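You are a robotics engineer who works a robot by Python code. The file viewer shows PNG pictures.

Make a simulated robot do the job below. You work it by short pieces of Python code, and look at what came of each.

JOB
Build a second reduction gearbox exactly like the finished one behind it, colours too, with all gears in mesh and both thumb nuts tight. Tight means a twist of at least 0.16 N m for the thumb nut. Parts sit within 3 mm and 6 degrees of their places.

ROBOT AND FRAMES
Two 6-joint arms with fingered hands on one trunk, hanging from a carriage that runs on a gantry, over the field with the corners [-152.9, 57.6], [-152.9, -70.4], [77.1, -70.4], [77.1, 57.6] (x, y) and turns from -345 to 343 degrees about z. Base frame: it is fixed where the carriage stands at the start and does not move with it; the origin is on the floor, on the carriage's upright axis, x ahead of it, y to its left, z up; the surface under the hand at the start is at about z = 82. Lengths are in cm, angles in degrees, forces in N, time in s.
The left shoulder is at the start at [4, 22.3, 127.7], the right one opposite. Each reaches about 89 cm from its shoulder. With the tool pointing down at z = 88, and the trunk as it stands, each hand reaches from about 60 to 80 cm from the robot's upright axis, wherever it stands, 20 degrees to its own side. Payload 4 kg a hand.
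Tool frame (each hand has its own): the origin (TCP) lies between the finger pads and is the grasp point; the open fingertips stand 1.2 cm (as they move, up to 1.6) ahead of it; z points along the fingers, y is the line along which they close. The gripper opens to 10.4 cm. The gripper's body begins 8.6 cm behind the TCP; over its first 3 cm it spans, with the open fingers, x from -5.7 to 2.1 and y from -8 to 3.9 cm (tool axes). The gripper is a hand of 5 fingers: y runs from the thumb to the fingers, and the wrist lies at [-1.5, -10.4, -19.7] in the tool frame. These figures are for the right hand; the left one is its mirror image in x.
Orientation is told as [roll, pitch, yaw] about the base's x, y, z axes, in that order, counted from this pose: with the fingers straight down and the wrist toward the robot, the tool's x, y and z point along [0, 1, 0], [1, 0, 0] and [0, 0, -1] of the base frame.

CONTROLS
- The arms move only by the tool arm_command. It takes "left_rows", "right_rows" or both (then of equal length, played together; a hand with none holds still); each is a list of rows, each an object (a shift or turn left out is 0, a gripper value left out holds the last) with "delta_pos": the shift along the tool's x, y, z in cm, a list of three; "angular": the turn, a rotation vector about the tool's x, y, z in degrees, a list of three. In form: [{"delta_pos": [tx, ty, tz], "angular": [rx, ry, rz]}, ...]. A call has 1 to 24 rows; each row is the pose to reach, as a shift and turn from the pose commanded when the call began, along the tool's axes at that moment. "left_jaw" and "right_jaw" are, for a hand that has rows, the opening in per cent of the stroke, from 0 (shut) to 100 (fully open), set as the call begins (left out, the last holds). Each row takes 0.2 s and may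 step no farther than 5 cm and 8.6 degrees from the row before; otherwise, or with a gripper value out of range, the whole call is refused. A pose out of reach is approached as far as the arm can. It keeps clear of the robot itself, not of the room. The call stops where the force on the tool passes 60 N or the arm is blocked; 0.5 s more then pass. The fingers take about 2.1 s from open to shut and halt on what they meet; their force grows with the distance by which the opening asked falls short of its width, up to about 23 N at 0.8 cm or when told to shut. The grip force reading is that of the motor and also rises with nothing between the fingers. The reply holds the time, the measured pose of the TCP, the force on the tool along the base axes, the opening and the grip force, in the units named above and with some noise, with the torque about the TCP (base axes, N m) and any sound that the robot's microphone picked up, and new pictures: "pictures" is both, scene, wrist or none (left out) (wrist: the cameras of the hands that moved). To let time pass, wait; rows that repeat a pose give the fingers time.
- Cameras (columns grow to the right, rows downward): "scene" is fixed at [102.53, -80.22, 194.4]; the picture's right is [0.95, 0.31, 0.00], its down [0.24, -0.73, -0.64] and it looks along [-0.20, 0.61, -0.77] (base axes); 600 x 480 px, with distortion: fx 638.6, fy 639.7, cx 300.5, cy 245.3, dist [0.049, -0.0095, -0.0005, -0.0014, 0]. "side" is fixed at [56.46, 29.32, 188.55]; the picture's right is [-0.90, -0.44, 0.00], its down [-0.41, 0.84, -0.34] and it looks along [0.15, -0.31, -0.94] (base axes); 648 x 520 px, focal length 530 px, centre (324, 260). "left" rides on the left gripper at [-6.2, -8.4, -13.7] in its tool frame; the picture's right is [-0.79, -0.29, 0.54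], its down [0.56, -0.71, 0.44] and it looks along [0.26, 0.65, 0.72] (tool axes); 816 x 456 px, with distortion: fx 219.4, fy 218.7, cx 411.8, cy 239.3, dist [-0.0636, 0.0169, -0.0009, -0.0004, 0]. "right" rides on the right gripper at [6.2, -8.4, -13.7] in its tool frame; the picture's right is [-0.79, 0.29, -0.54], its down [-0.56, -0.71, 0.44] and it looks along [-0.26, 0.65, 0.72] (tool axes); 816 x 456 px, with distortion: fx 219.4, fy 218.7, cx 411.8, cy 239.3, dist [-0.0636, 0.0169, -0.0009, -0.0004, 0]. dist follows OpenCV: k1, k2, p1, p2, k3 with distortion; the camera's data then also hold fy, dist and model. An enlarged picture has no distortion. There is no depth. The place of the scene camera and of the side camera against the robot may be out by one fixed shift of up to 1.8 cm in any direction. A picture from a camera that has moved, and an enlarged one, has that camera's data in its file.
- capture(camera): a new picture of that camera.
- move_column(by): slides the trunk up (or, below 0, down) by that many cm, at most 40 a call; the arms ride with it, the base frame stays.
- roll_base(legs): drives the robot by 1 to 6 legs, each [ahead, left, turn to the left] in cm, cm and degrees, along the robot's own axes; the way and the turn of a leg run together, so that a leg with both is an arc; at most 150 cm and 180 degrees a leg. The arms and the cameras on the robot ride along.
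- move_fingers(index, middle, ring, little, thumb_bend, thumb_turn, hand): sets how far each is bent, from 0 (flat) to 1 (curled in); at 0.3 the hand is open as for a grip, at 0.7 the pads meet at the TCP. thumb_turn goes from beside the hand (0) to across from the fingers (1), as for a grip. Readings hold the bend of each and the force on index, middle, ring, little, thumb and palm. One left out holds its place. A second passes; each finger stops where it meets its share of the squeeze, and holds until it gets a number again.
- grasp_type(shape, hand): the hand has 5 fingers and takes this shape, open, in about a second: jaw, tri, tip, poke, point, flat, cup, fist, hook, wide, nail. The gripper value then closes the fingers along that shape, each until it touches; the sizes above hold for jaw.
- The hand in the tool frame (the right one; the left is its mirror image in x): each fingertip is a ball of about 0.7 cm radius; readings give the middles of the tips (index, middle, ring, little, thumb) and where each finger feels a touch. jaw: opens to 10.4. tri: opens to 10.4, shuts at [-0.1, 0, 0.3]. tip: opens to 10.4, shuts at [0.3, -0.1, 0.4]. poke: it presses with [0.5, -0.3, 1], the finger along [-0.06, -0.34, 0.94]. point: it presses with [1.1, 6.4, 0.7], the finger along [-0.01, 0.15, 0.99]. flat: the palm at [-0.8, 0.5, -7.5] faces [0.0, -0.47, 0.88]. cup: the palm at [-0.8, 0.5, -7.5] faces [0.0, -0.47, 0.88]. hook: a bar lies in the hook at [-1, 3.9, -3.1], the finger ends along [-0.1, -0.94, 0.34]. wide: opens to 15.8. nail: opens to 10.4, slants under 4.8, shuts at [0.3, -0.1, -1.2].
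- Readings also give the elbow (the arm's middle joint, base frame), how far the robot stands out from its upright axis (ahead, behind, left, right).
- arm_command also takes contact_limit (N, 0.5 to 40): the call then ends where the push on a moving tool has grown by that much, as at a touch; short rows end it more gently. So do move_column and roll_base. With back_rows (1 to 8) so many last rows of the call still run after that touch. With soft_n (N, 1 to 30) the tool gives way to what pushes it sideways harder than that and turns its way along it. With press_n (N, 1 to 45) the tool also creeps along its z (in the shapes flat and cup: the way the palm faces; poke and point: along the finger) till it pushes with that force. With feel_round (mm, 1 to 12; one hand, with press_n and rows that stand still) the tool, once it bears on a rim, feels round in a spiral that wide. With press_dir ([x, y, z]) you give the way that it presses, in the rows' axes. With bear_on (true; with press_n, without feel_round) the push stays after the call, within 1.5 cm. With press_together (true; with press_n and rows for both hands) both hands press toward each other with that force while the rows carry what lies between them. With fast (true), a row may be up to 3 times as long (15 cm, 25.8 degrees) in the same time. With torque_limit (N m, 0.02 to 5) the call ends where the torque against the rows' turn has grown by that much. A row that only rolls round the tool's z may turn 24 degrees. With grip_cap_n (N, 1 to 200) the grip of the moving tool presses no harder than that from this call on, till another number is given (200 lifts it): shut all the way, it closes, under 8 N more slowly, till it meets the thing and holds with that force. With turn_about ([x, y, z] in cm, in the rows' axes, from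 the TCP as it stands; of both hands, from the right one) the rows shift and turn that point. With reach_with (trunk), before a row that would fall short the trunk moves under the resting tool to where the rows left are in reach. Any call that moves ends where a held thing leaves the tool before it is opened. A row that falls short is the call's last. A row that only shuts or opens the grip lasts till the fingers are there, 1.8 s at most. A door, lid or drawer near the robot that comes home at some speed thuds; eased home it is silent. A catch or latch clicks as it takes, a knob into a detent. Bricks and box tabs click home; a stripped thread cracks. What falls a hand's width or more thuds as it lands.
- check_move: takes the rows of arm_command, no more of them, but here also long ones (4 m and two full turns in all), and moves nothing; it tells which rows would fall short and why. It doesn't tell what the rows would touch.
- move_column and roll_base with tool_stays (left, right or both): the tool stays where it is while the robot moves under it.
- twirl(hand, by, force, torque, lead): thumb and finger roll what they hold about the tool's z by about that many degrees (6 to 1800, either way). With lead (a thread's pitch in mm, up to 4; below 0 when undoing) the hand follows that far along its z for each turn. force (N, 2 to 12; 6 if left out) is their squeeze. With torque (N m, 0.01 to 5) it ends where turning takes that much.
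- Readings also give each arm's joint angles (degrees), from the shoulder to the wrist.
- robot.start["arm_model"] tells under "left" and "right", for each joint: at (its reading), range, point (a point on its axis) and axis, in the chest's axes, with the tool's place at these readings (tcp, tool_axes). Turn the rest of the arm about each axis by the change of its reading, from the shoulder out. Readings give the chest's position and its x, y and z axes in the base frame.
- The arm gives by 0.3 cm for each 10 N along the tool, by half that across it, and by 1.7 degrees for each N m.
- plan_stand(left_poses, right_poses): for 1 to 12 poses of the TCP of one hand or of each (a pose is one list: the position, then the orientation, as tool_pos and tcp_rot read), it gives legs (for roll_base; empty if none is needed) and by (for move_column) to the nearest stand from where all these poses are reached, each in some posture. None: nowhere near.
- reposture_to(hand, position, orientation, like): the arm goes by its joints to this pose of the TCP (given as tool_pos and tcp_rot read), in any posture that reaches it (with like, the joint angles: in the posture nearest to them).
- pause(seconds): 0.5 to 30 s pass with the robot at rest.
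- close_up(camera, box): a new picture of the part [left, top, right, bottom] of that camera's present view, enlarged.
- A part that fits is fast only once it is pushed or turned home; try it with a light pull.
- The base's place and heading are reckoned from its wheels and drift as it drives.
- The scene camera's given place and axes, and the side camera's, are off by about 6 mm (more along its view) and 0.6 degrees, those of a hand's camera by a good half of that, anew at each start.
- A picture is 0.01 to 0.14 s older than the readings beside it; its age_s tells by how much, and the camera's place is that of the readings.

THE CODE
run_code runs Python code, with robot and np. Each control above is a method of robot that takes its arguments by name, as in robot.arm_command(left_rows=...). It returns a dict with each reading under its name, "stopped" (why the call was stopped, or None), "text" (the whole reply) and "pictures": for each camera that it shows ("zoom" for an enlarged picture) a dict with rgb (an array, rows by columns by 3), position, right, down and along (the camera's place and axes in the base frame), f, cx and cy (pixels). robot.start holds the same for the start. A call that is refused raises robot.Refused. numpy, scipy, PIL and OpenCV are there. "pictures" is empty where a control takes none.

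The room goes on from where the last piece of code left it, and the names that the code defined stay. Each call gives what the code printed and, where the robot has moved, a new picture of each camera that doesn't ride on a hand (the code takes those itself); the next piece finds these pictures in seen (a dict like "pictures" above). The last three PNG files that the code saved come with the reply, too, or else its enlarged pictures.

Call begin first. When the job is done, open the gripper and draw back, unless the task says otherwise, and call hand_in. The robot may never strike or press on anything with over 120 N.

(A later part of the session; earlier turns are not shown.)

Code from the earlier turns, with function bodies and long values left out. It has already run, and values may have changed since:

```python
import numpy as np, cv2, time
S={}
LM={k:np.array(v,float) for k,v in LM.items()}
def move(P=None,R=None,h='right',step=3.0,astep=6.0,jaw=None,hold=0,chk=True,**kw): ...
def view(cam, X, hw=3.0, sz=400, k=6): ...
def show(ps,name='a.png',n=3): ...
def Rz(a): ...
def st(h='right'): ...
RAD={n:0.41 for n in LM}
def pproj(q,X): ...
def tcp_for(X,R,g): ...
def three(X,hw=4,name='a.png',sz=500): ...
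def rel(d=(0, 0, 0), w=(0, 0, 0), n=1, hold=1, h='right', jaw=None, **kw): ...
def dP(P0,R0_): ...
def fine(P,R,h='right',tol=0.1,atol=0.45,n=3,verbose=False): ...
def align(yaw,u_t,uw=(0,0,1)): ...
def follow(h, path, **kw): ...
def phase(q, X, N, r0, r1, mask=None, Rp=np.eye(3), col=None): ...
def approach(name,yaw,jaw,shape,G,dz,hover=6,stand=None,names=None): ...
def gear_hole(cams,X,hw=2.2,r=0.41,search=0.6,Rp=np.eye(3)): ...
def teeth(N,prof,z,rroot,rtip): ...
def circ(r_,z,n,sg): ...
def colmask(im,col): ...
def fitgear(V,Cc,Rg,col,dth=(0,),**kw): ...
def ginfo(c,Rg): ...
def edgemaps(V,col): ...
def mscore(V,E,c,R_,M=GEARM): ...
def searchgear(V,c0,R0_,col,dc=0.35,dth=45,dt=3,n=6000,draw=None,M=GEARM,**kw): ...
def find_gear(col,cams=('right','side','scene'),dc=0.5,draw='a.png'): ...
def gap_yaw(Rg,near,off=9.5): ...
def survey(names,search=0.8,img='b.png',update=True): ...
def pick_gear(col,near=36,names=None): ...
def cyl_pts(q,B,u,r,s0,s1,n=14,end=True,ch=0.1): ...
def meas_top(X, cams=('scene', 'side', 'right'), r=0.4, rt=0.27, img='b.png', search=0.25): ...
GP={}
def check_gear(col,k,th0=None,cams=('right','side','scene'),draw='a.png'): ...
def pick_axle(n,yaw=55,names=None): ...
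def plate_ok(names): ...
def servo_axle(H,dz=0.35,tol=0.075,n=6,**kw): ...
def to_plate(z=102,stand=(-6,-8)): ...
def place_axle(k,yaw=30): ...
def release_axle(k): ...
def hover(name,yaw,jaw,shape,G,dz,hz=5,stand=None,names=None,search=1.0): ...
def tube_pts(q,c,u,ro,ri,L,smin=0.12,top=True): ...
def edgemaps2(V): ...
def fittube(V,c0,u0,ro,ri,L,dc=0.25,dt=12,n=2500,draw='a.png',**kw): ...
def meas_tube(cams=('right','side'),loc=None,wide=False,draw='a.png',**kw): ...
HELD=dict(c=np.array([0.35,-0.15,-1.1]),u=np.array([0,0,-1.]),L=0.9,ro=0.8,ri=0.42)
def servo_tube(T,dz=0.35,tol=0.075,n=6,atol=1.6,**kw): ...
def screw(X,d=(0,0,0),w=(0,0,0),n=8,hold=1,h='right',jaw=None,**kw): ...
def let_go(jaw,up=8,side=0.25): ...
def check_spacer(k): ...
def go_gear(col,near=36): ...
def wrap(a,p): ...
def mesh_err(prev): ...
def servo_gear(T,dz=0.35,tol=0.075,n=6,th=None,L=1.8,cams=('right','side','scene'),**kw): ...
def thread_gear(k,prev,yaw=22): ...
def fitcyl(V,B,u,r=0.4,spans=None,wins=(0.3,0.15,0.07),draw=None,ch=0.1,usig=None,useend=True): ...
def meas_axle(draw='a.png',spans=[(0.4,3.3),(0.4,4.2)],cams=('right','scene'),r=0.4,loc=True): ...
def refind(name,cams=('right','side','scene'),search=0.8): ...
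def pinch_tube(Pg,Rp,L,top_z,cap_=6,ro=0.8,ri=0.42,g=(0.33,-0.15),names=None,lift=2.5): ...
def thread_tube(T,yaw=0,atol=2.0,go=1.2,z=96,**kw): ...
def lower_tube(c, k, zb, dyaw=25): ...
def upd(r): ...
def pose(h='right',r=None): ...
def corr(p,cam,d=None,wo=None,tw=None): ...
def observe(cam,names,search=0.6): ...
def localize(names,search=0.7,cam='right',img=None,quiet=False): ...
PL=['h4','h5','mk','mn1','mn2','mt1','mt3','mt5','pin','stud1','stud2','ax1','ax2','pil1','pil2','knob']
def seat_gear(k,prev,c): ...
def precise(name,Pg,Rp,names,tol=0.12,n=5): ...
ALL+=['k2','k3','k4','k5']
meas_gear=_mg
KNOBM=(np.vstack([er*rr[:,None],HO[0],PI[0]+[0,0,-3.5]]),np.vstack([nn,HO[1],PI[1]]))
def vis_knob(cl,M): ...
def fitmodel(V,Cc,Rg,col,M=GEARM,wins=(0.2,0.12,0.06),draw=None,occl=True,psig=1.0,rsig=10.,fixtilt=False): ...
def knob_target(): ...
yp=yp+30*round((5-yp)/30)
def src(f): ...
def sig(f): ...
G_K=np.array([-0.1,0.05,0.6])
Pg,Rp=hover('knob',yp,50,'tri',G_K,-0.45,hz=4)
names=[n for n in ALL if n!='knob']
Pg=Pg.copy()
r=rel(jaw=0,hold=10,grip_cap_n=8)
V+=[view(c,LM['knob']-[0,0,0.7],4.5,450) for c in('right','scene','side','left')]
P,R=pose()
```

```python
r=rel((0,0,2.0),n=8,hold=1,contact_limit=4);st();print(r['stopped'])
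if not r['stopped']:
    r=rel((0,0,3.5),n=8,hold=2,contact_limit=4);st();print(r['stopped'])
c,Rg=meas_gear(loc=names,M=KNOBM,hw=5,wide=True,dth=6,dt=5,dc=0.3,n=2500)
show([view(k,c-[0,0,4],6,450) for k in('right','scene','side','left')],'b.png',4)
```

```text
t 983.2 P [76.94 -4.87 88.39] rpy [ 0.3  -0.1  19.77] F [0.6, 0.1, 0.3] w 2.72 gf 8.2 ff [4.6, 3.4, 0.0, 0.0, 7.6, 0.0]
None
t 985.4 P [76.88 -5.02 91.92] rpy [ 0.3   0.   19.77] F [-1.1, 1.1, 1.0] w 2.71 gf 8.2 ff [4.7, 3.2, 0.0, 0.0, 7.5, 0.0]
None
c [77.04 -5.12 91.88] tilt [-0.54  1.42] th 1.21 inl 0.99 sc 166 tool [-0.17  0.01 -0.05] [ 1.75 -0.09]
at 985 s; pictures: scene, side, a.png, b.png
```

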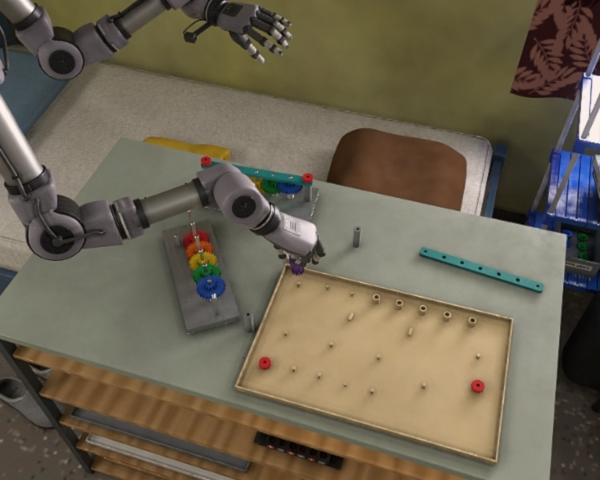

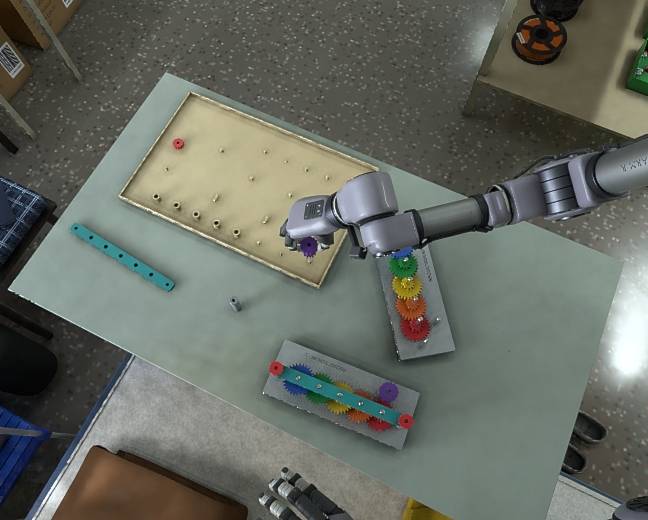

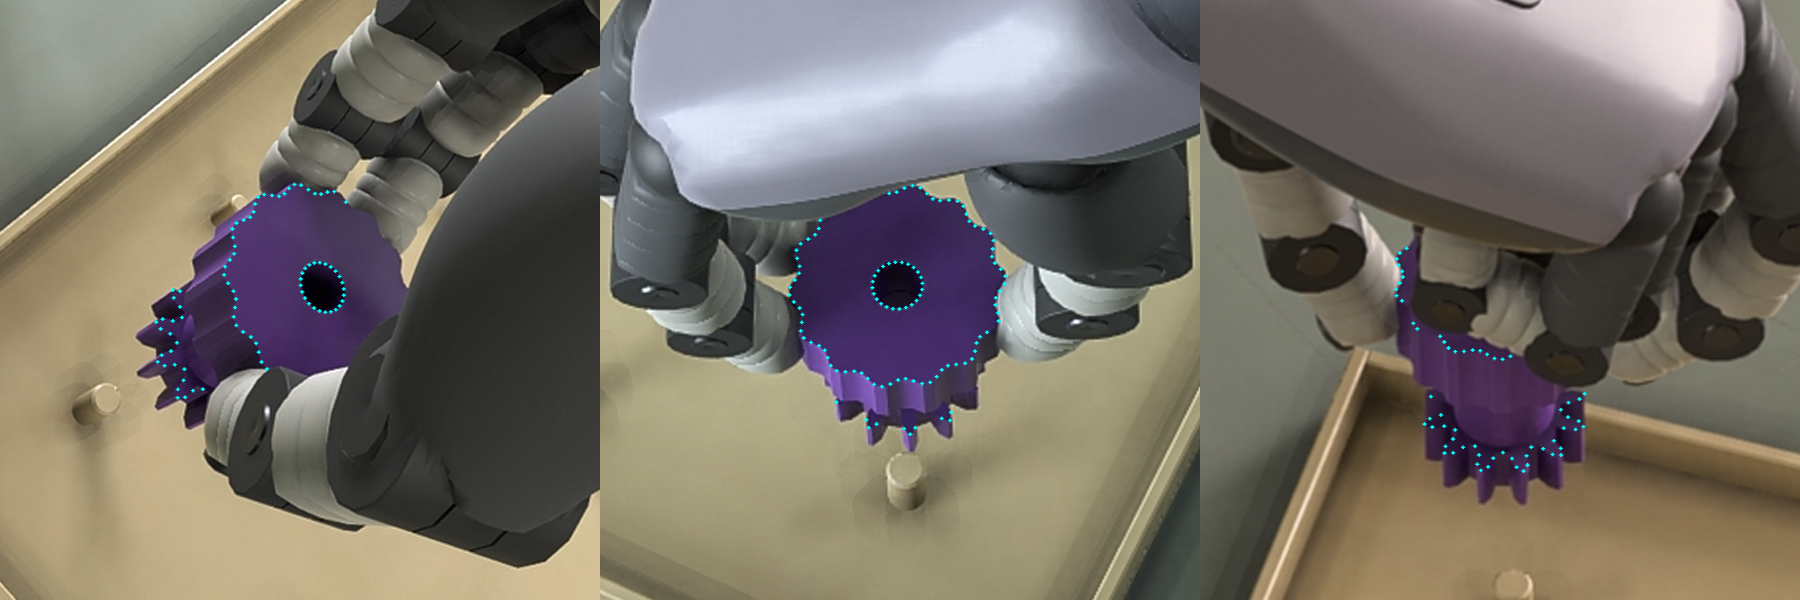

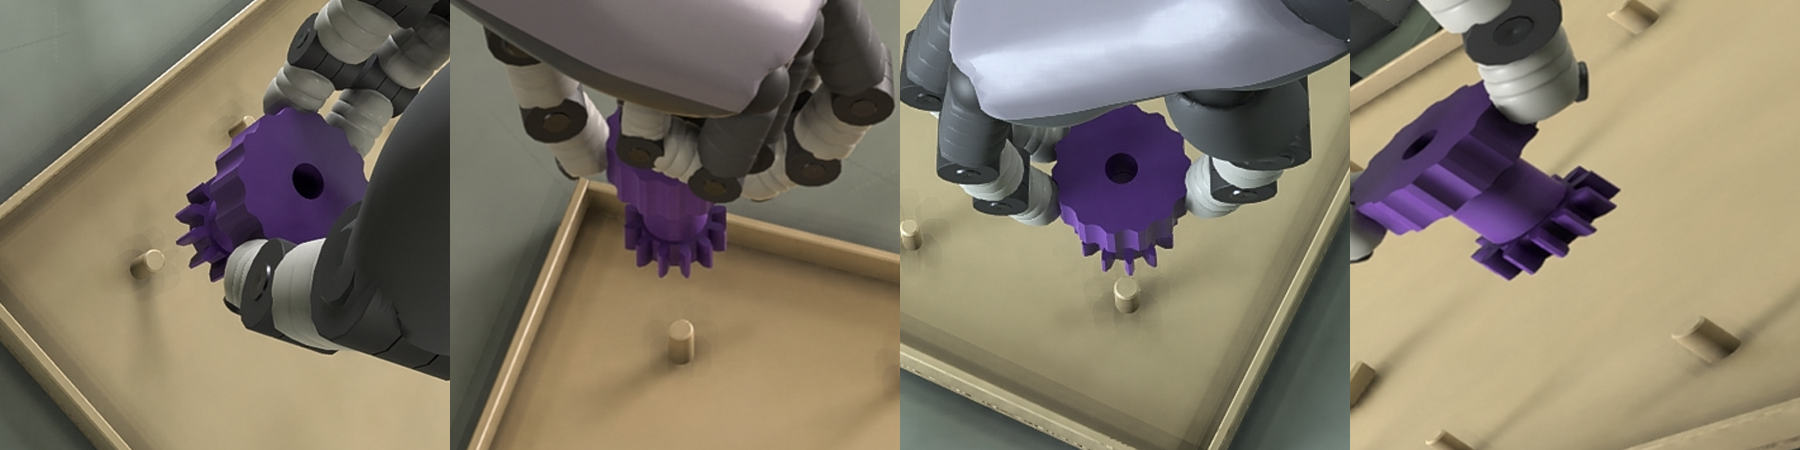

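```python
ALL.remove('knob')
to_plate(102)
st();plate_ok(['stud1','pin','stud2'])
T=LM['pin'].copy()
Rt=align(-53.5,HELD['R'][:,2]);Pt=tcp_for(T+[0,0,4.4+6],Rt,HELD['c'])
P,R=pose()
move([Pt[0],Pt[1],101],[0,0,10],step=2,astep=4,hold=1);localize(PL)
c,Rg=meas_gear(loc=PL,M=KNOBM,hw=5,wide=True,dth=6,dt=4,dc=0.3,n=2000)
check_gear('red',1,GP['red'],draw='c.png');print(knob_target())
Rt=align(-53.5,HELD['R'][:,2]);Pt=tcp_for(T+[0,0,4.4+5],Rt,HELD['c'])
move(Pt,Rt,step=1,astep=4,hold=2);st()
localize(PL,img='b.png')
c,Rg=meas_gear(loc=None,M=KNOBM,hw=7,wide=True,dth=6,dt=3,dc=0.3,n=1500)
```

```text
t 989.0 P [ 58.25  -7.84 102.12] rpy [ 0.4   0.   19.67] F [0.1, 0.2, -0.8] w 2.69 gf 8.2 ff [4.7, 3.5, 0.1, 0.0, 7.8, 0.1]
plate check [[0.0, 0.0, 0.0], [-0.01, 0.02, 0.0]]
loc shift [-0.12 -0.04  0.1  -0.08  0.   -0.01] good ['mk', 'mn1', 'mn2', 'mt1', 'mt3', 'mt5', 'pin', 'stud1', 'ax1', 'pil2'] bad []
c [ 48.23  -3.98 101.05] tilt [-0.28  2.12] th -8.78 inl 0.96 sc 152 tool [-0.06 -0.08  0.14] [2.33 0.3 ]
red c [51.74 -1.46 85.41] tilt [-0.05 -0.08] th -39.61 off [ 0.03  0.03 -0.  ] inl 0.97 sc 404
47.808629605156426
t 994.5 P [48.54 -3.83 97.16] rpy [  1.9   -0.6  -53.61] F [0.3, 0.2, -0.3] w 2.77 gf 7.8 ff [4.7, 2.9, 0.0, 0.0, 6.9, 0.0]
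loc shift [ 0.07  0.15 -0.02  0.01  0.03 -0.02] good ['mk', 'pin', 'stud1', 'stud2', 'ax1', 'ax2', 'pil1', 'pil2'] bad []
c [48.49 -3.79 97.14] tilt [-1.2  -0.16] th -73.17 inl 0.99 sc 134 tool [-0.17  0.01 -0.01] [0.88 0.  ]
at 995 s; pictures: scene, side, c.png, b.png, a.png
```

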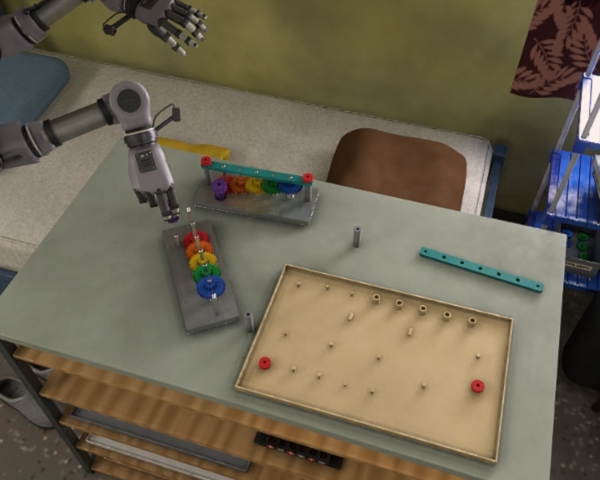

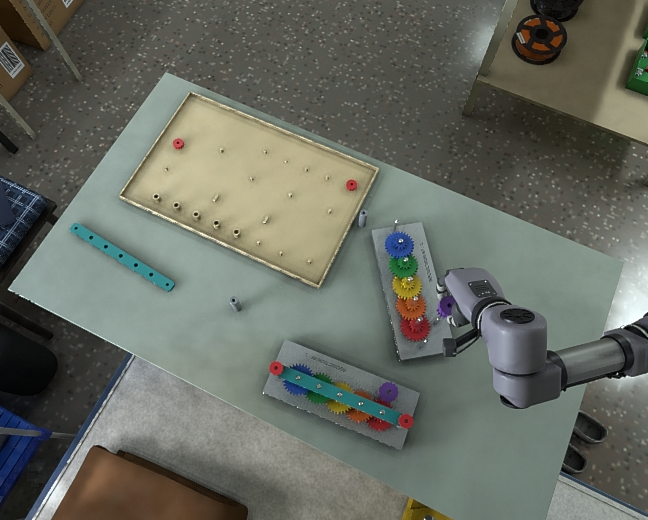

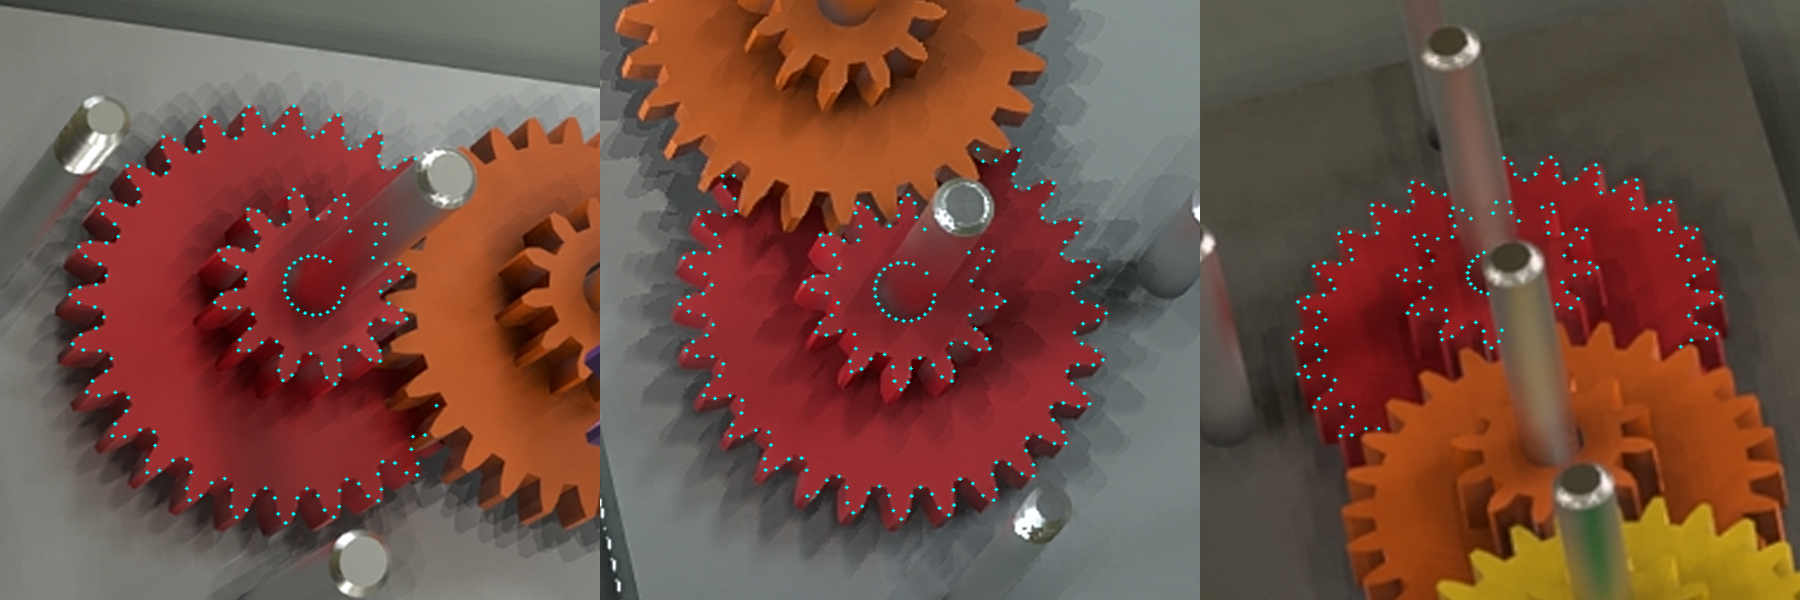

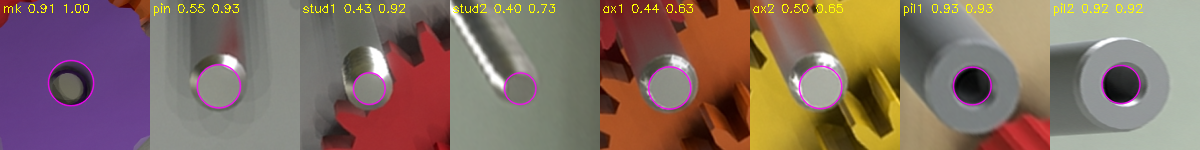

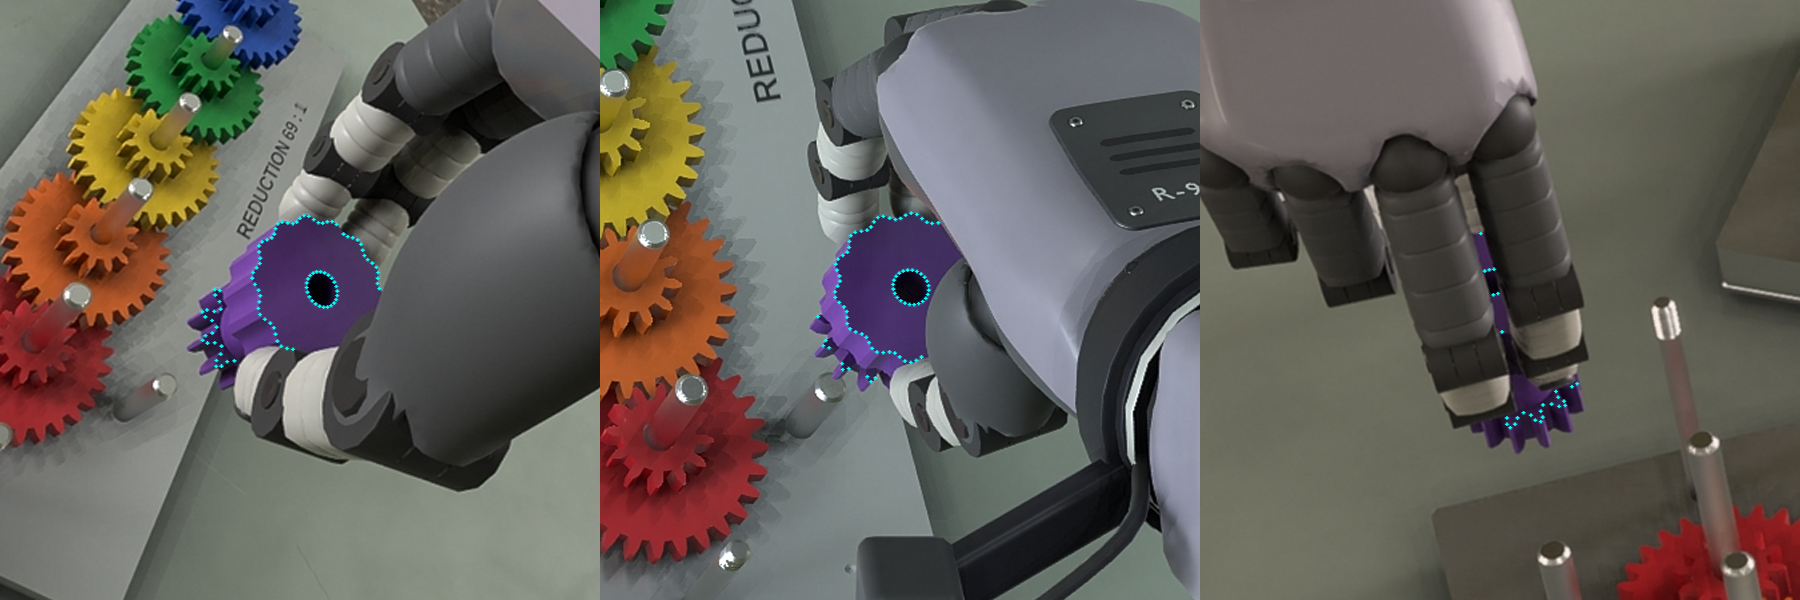

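```python
thk=lambda Rg: wrap(knob_target()-np.degrees(np.arctan2(Rg[1,0],Rg[0,0])),30)
Rt=align(-52.6,HELD['R'][:,2]);Pt=tcp_for(T+[0,0,4.4+1.3],Rt,HELD['c'])
move(Pt,Rt,step=0.8,hold=2);localize(PL)
PL.remove('pin')
ok=servo_gear(T,dz=0.35,L=4.4,th=thk,M=KNOBM,hw=5)
print(ok);st()
show([view(k,T,4,450) for k in('right','scene','side','left')],'b.png',4)
```

```text
loc shift [-0.02 -0.01  0.01  0.   -0.05 -0.03] good ['mk', 'stud1', 'stud2', 'ax1', 'ax2', 'pil1'] bad []
c [48.34 -3.88 93.28] tilt [ 0.09 -0.12] th -70.69 inl 0.97 sc 140 tool [-0.25  0.04 -0.04] [ 1.1 -0.1]
   e [ 0.1  -0.02 -0.86] w [ 0.   0.  -1.5]
c [48.48 -3.97 92.45] tilt [ 0.17 -0.14] th -72.18 inl 0.97 sc 136 tool [-0.36  0.04 -0.16] [1.03 0.02]
   e [-0.03  0.07 -0.04] w [0. 0. 0.]
c [48.45 -3.85 92.46] tilt [ 0.13 -0.23] th -72.10 inl 0.98 sc 134 tool [-0.13  0.11 -0.03] [0.96 0.11]
   e [ 0.   -0.06 -0.05] w [0. 0. 0.]
True
t 997.9 P [48.49 -3.68 92.43] rpy [  0.99   0.15 -53.84] F [-0.2, 0.2, 0.0] w 2.78 gf 7.8 ff [4.7, 3.1, 0.0, 0.0, 7.0, 0.0]
at 998 s; pictures: scene, side, a.png, b.png
```

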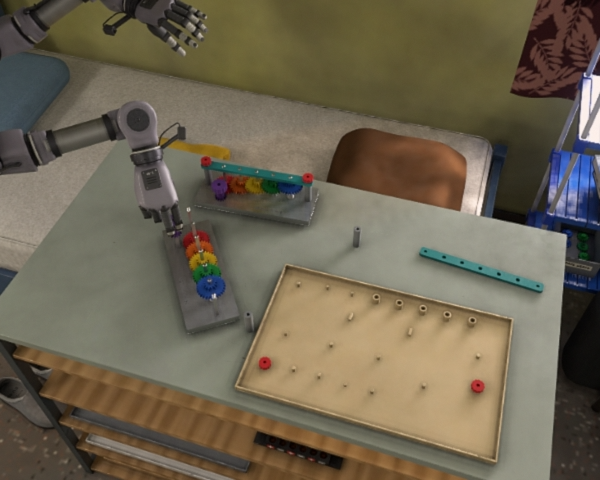

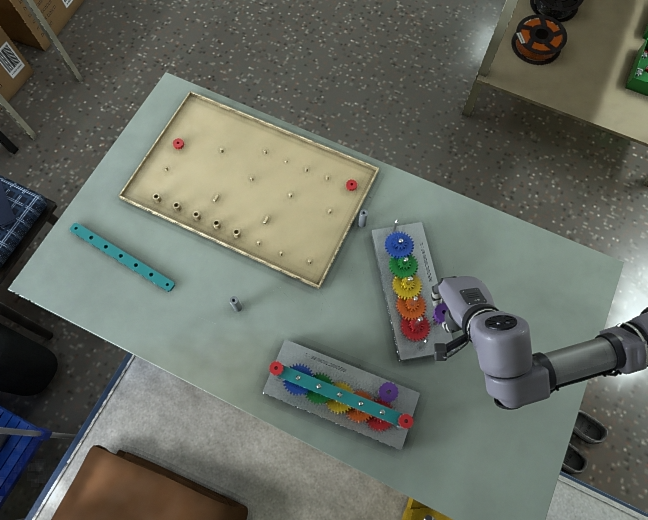

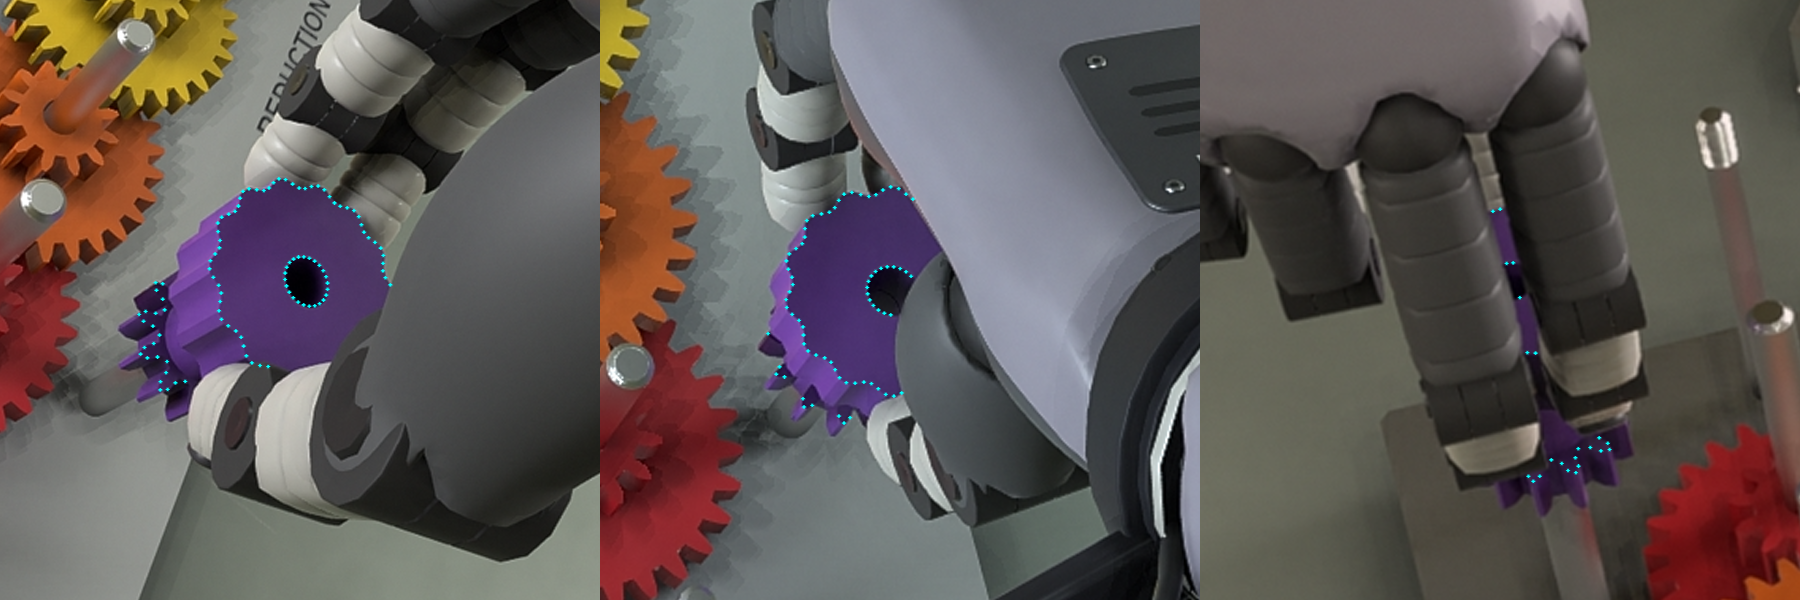

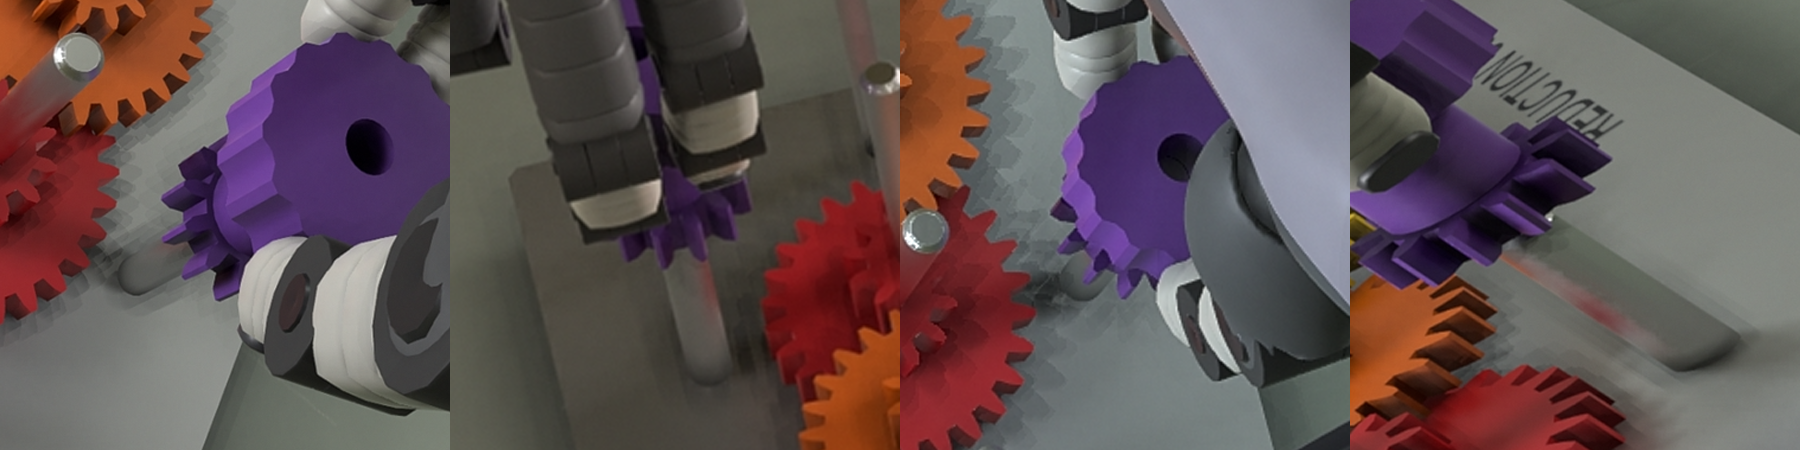

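```python
r=rel((0,0,-1.3),n=9,hold=2,contact_limit=2.5);st();print(r['stopped'])
c,Rg=meas_gear(M=KNOBM,hw=5);print(thk(Rg))
if not r['stopped']:
    r=rel((0,0,(84.75+4.4)-c[2]),n=10,hold=2,contact_limit=3);st();print(r['stopped'])
    c,Rg=meas_gear(M=KNOBM,hw=5);print(thk(Rg))
show([view(k,(T+LM['h1'])/2*[1,1,0]+[0,0,85],4,450) for k in('right','scene','side','left')],'b.png',4)
```

```text
t 1000.3 P [48.52 -3.75 91.15] rpy [  1.     0.2  -53.84] F [1.3, -0.5, 0.1] w 2.78 gf 8.2 ff [4.7, 3.1, 0.0, 0.0, 7.0, 0.0]
None
loc shift [ 0.22 -0.01  0.05 -0.02  0.   -0.  ] good ['mk'] bad []
c [48.46 -3.85 91.15] tilt [0.08 0.15] th -72.01 inl 0.99 sc 129 tool [-0.28 -0.09  0.05] [ 1.15 -0.27]
-0.17653625021418407
t 1002.9 P [48.73 -3.63 89.34] rpy [  1.     0.2  -53.86] F [-0.7, 0.4, -0.4] w 2.78 gf 8.4 ff [4.7, 3.2, 0.1, 0.1, 7.0, 0.0]
None
no landmarks
c [48.58 -3.78 89.21] tilt [-0.11 -0.16] th -71.78 inl 0.90 sc 77 tool [-0.21  0.04  0.13] [ 0.82 -0.14]
-0.4124960407092999
at 1003 s; pictures: scene, side, a.png, b.png
```

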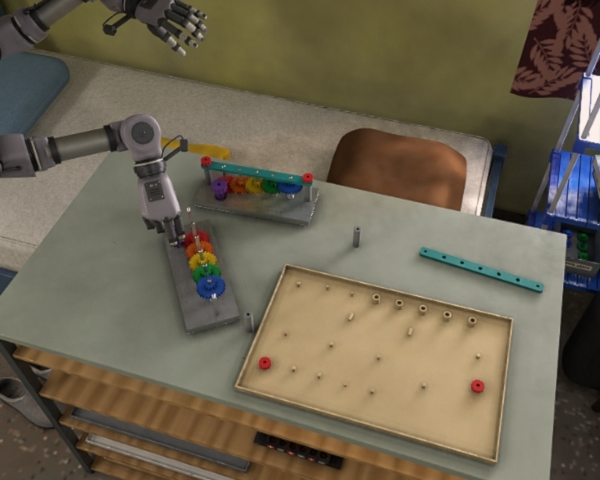

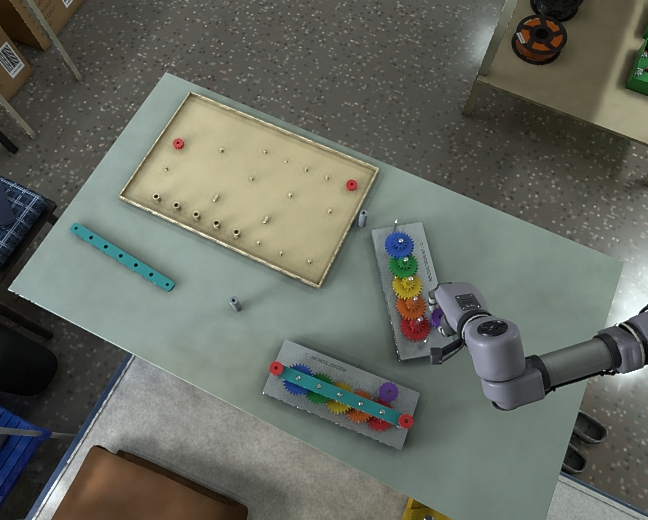

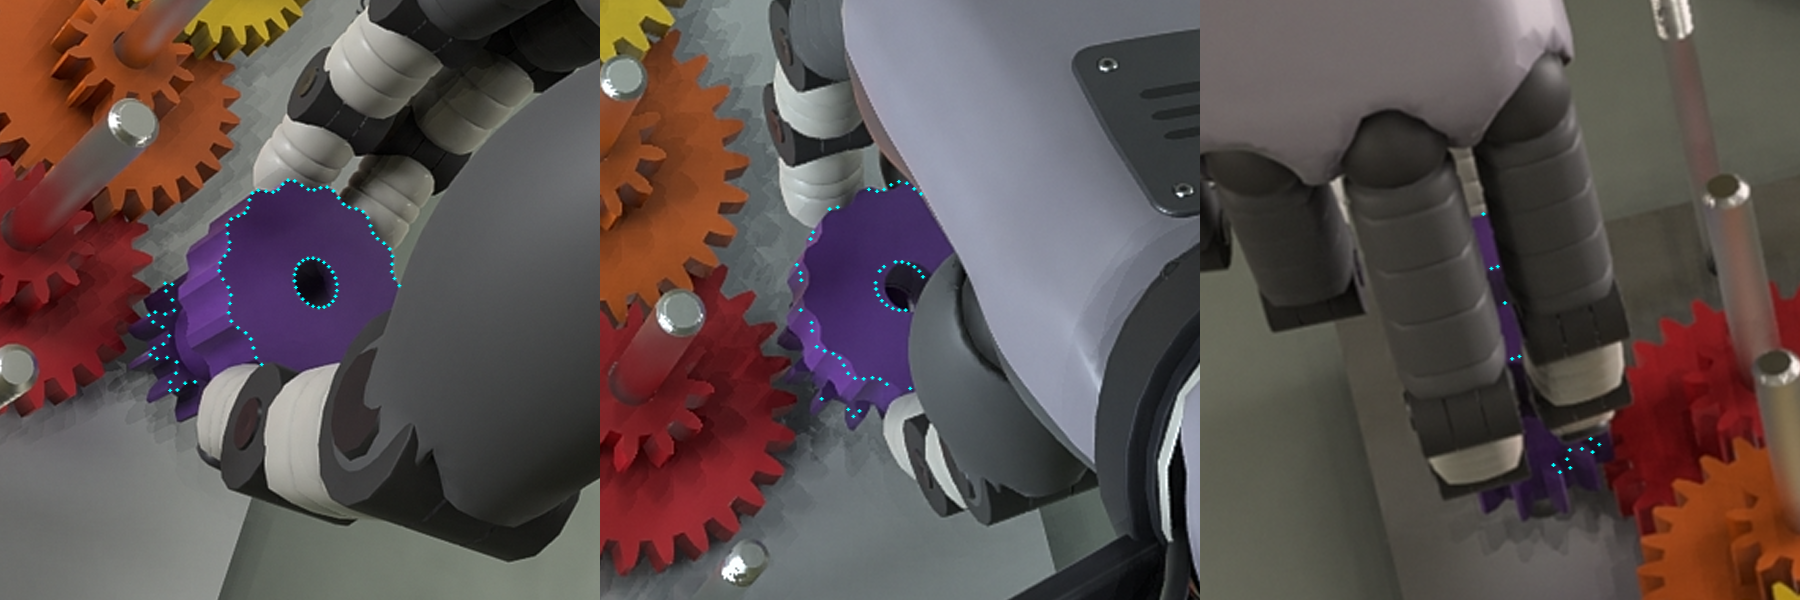

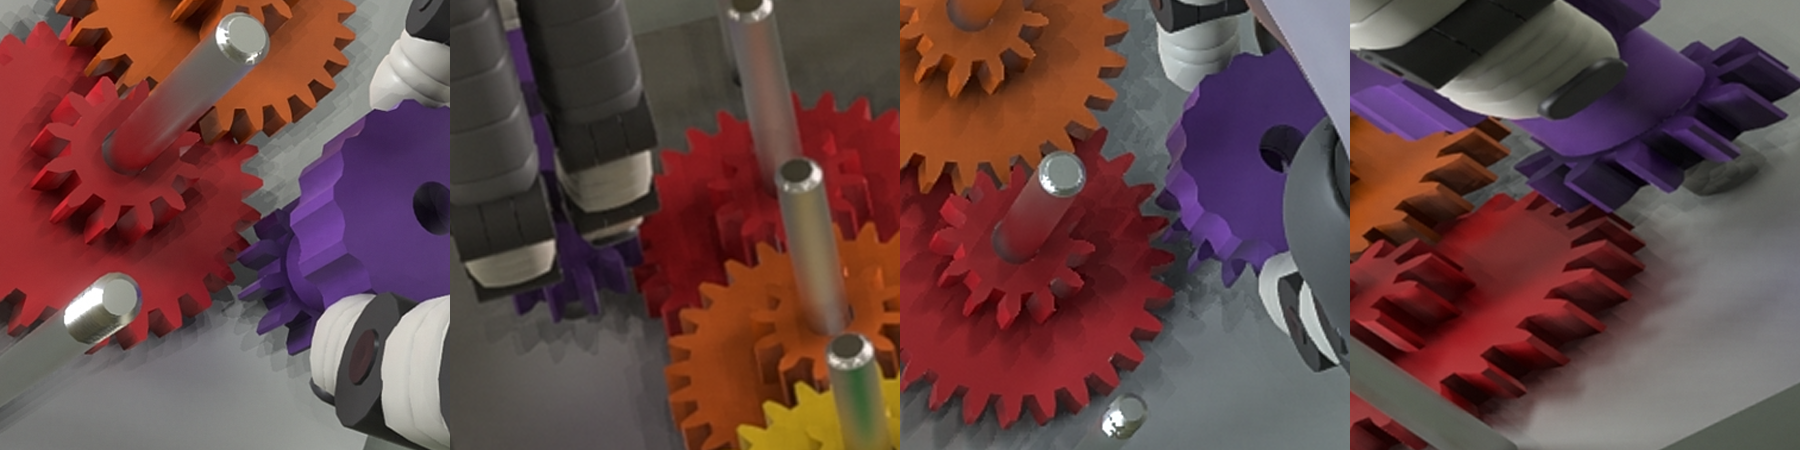

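```python
P0=pose()[0]
r=rel((0,0,-1.35),n=12,hold=2,contact_limit=3);st();print(r['stopped'],pose()[0]-P0)
localize(PL,search=0.6,img='c.png')
c,Rg=meas_gear(M=KNOBM,hw=5,loc=None,wide=True,dth=5,dt=2,dc=0.35,n=2000);print(thk(Rg))
show([view(k,(T+LM['h1'])/2*[1,1,0]+[0,0,85],4,450) for k in('right','scene','side','left')],'b.png',4)
```

```text
STOPPED: stopped in row 12 (right hand): the force on the tool changed by as much as was asked; the commanded pose now 
t 1005.9 P [48.75 -3.75 88.11] rpy [  1.     0.2  -53.86] F [-1.0, 0.8, 2.0] w 2.76 gf 8.4 ff [4.9, 3.3, 0.1, 0.0, 7.3, 0.0]
stopped in row 12 (right hand): the force on the tool changed by as much as was asked; the commanded pose now lies on the row's line, as far along as the tool got [ 0.02 -0.12 -1.23]
loc shift [-0.14  0.07 -0.03 -0.04 -0.01 -0.01] good ['stud1', 'ax1', 'ax2', 'pil1'] bad []
c [48.43 -3.85 88.05] tilt [0.37 0.13] th -71.68 inl 0.96 sc 122 tool [-0.24  0.04  0.03] [ 1.38 -0.08]
-0.508653689155409
at 1006 s; pictures: scene, side, c.png, a.png, b.png
```

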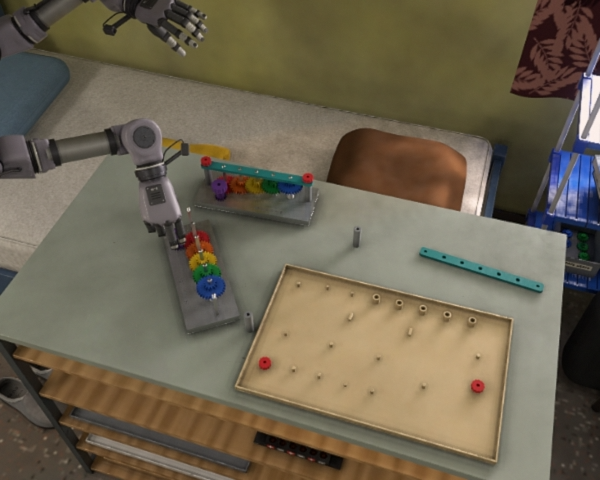

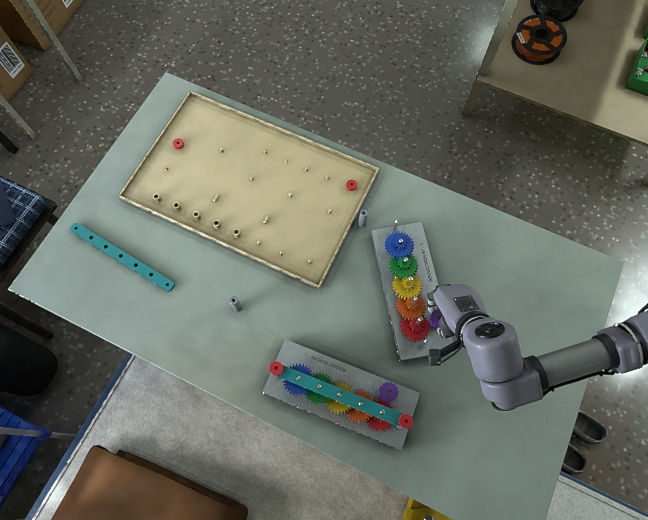

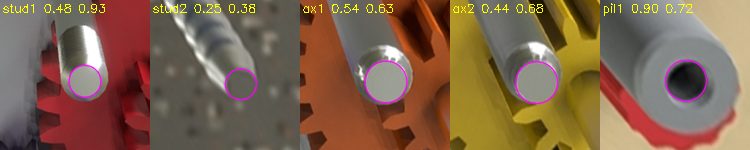

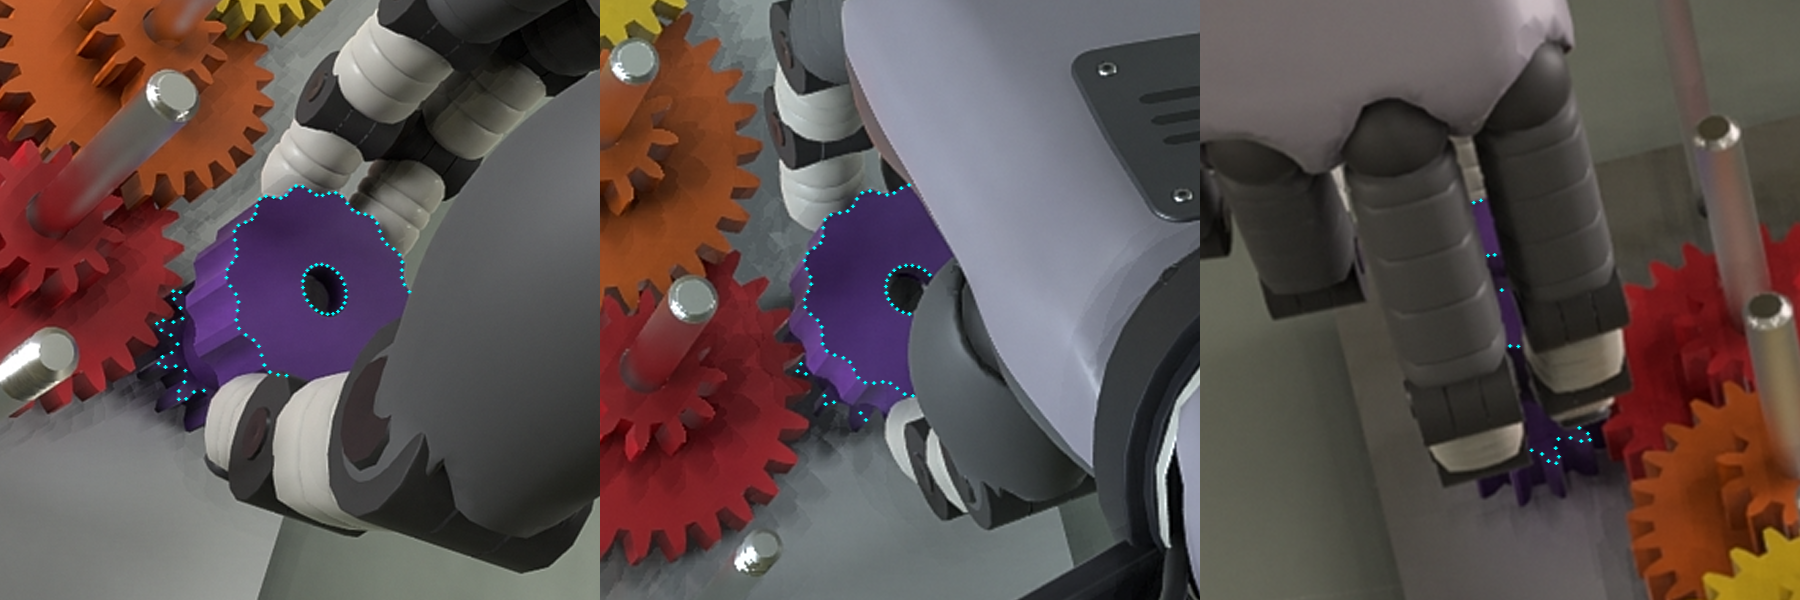

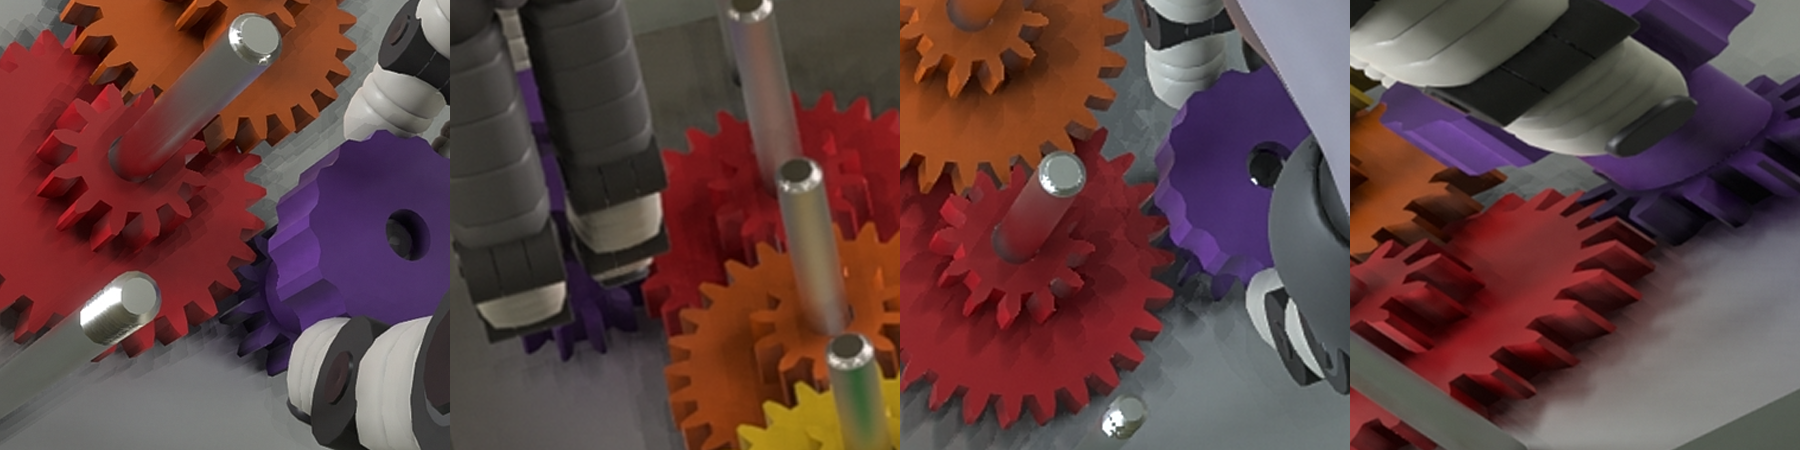

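```python
r=rel(jaw=44,hold=6);st()
r=rel((0,0,9),n=14,hold=0,contact_limit=4);assert not r['stopped']
P,R=pose();move([P[0],P[1],100],R,step=2)
move([58,-8,101],[0,0,20],step=2,astep=5,hold=2);localize(PL)
X=np.array([T[0],T[1],88.02]);V=[view(k,X-[0,0,1.5],5,600) for k in('right','side','scene')]
c,Rg,inl,sc=searchgear(V,X,Rz(-72),'knob',dc=0.1,dt=1,dth=8,n=1000,draw='a.png',M=KNOBM);print(ginfo(c,Rg),c-X,inl,sc)
LM['nk']=c.copy();RAD['nk']=RAD['mk'];PL.append('nk')
plate_ok(['stud1','stud2','ax1'])
```

```text
t 1008.4 P [48.6  -3.68 88.04] rpy [  1.    0.2 -53.9] F [0.3, -0.2, -0.1] w 4.55 gf 0.1 ff [0.1, 0.0, 0.0, 0.1, 0.1, 0.0]
loc shift [-0.13 -0.11  0.08 -0.07  0.    0.03] good ['mk', 'mn1', 'mn2', 'mt1', 'mt3', 'mt5', 'stud1', 'ax1', 'ax2', 'pil2'] bad []
c [48.44 -3.84 88.05] tilt [-0.04  0.08] th -72.15 [-0.    0.05  0.03] 0.9402173913043478 260.24684431890705
plate check [[0.0, 0.0, 0.0], [0.0, 0.01, 0.0], [0.0, 0.0, 0.0]]
at 1017 s; pictures: scene, side, a.png
```

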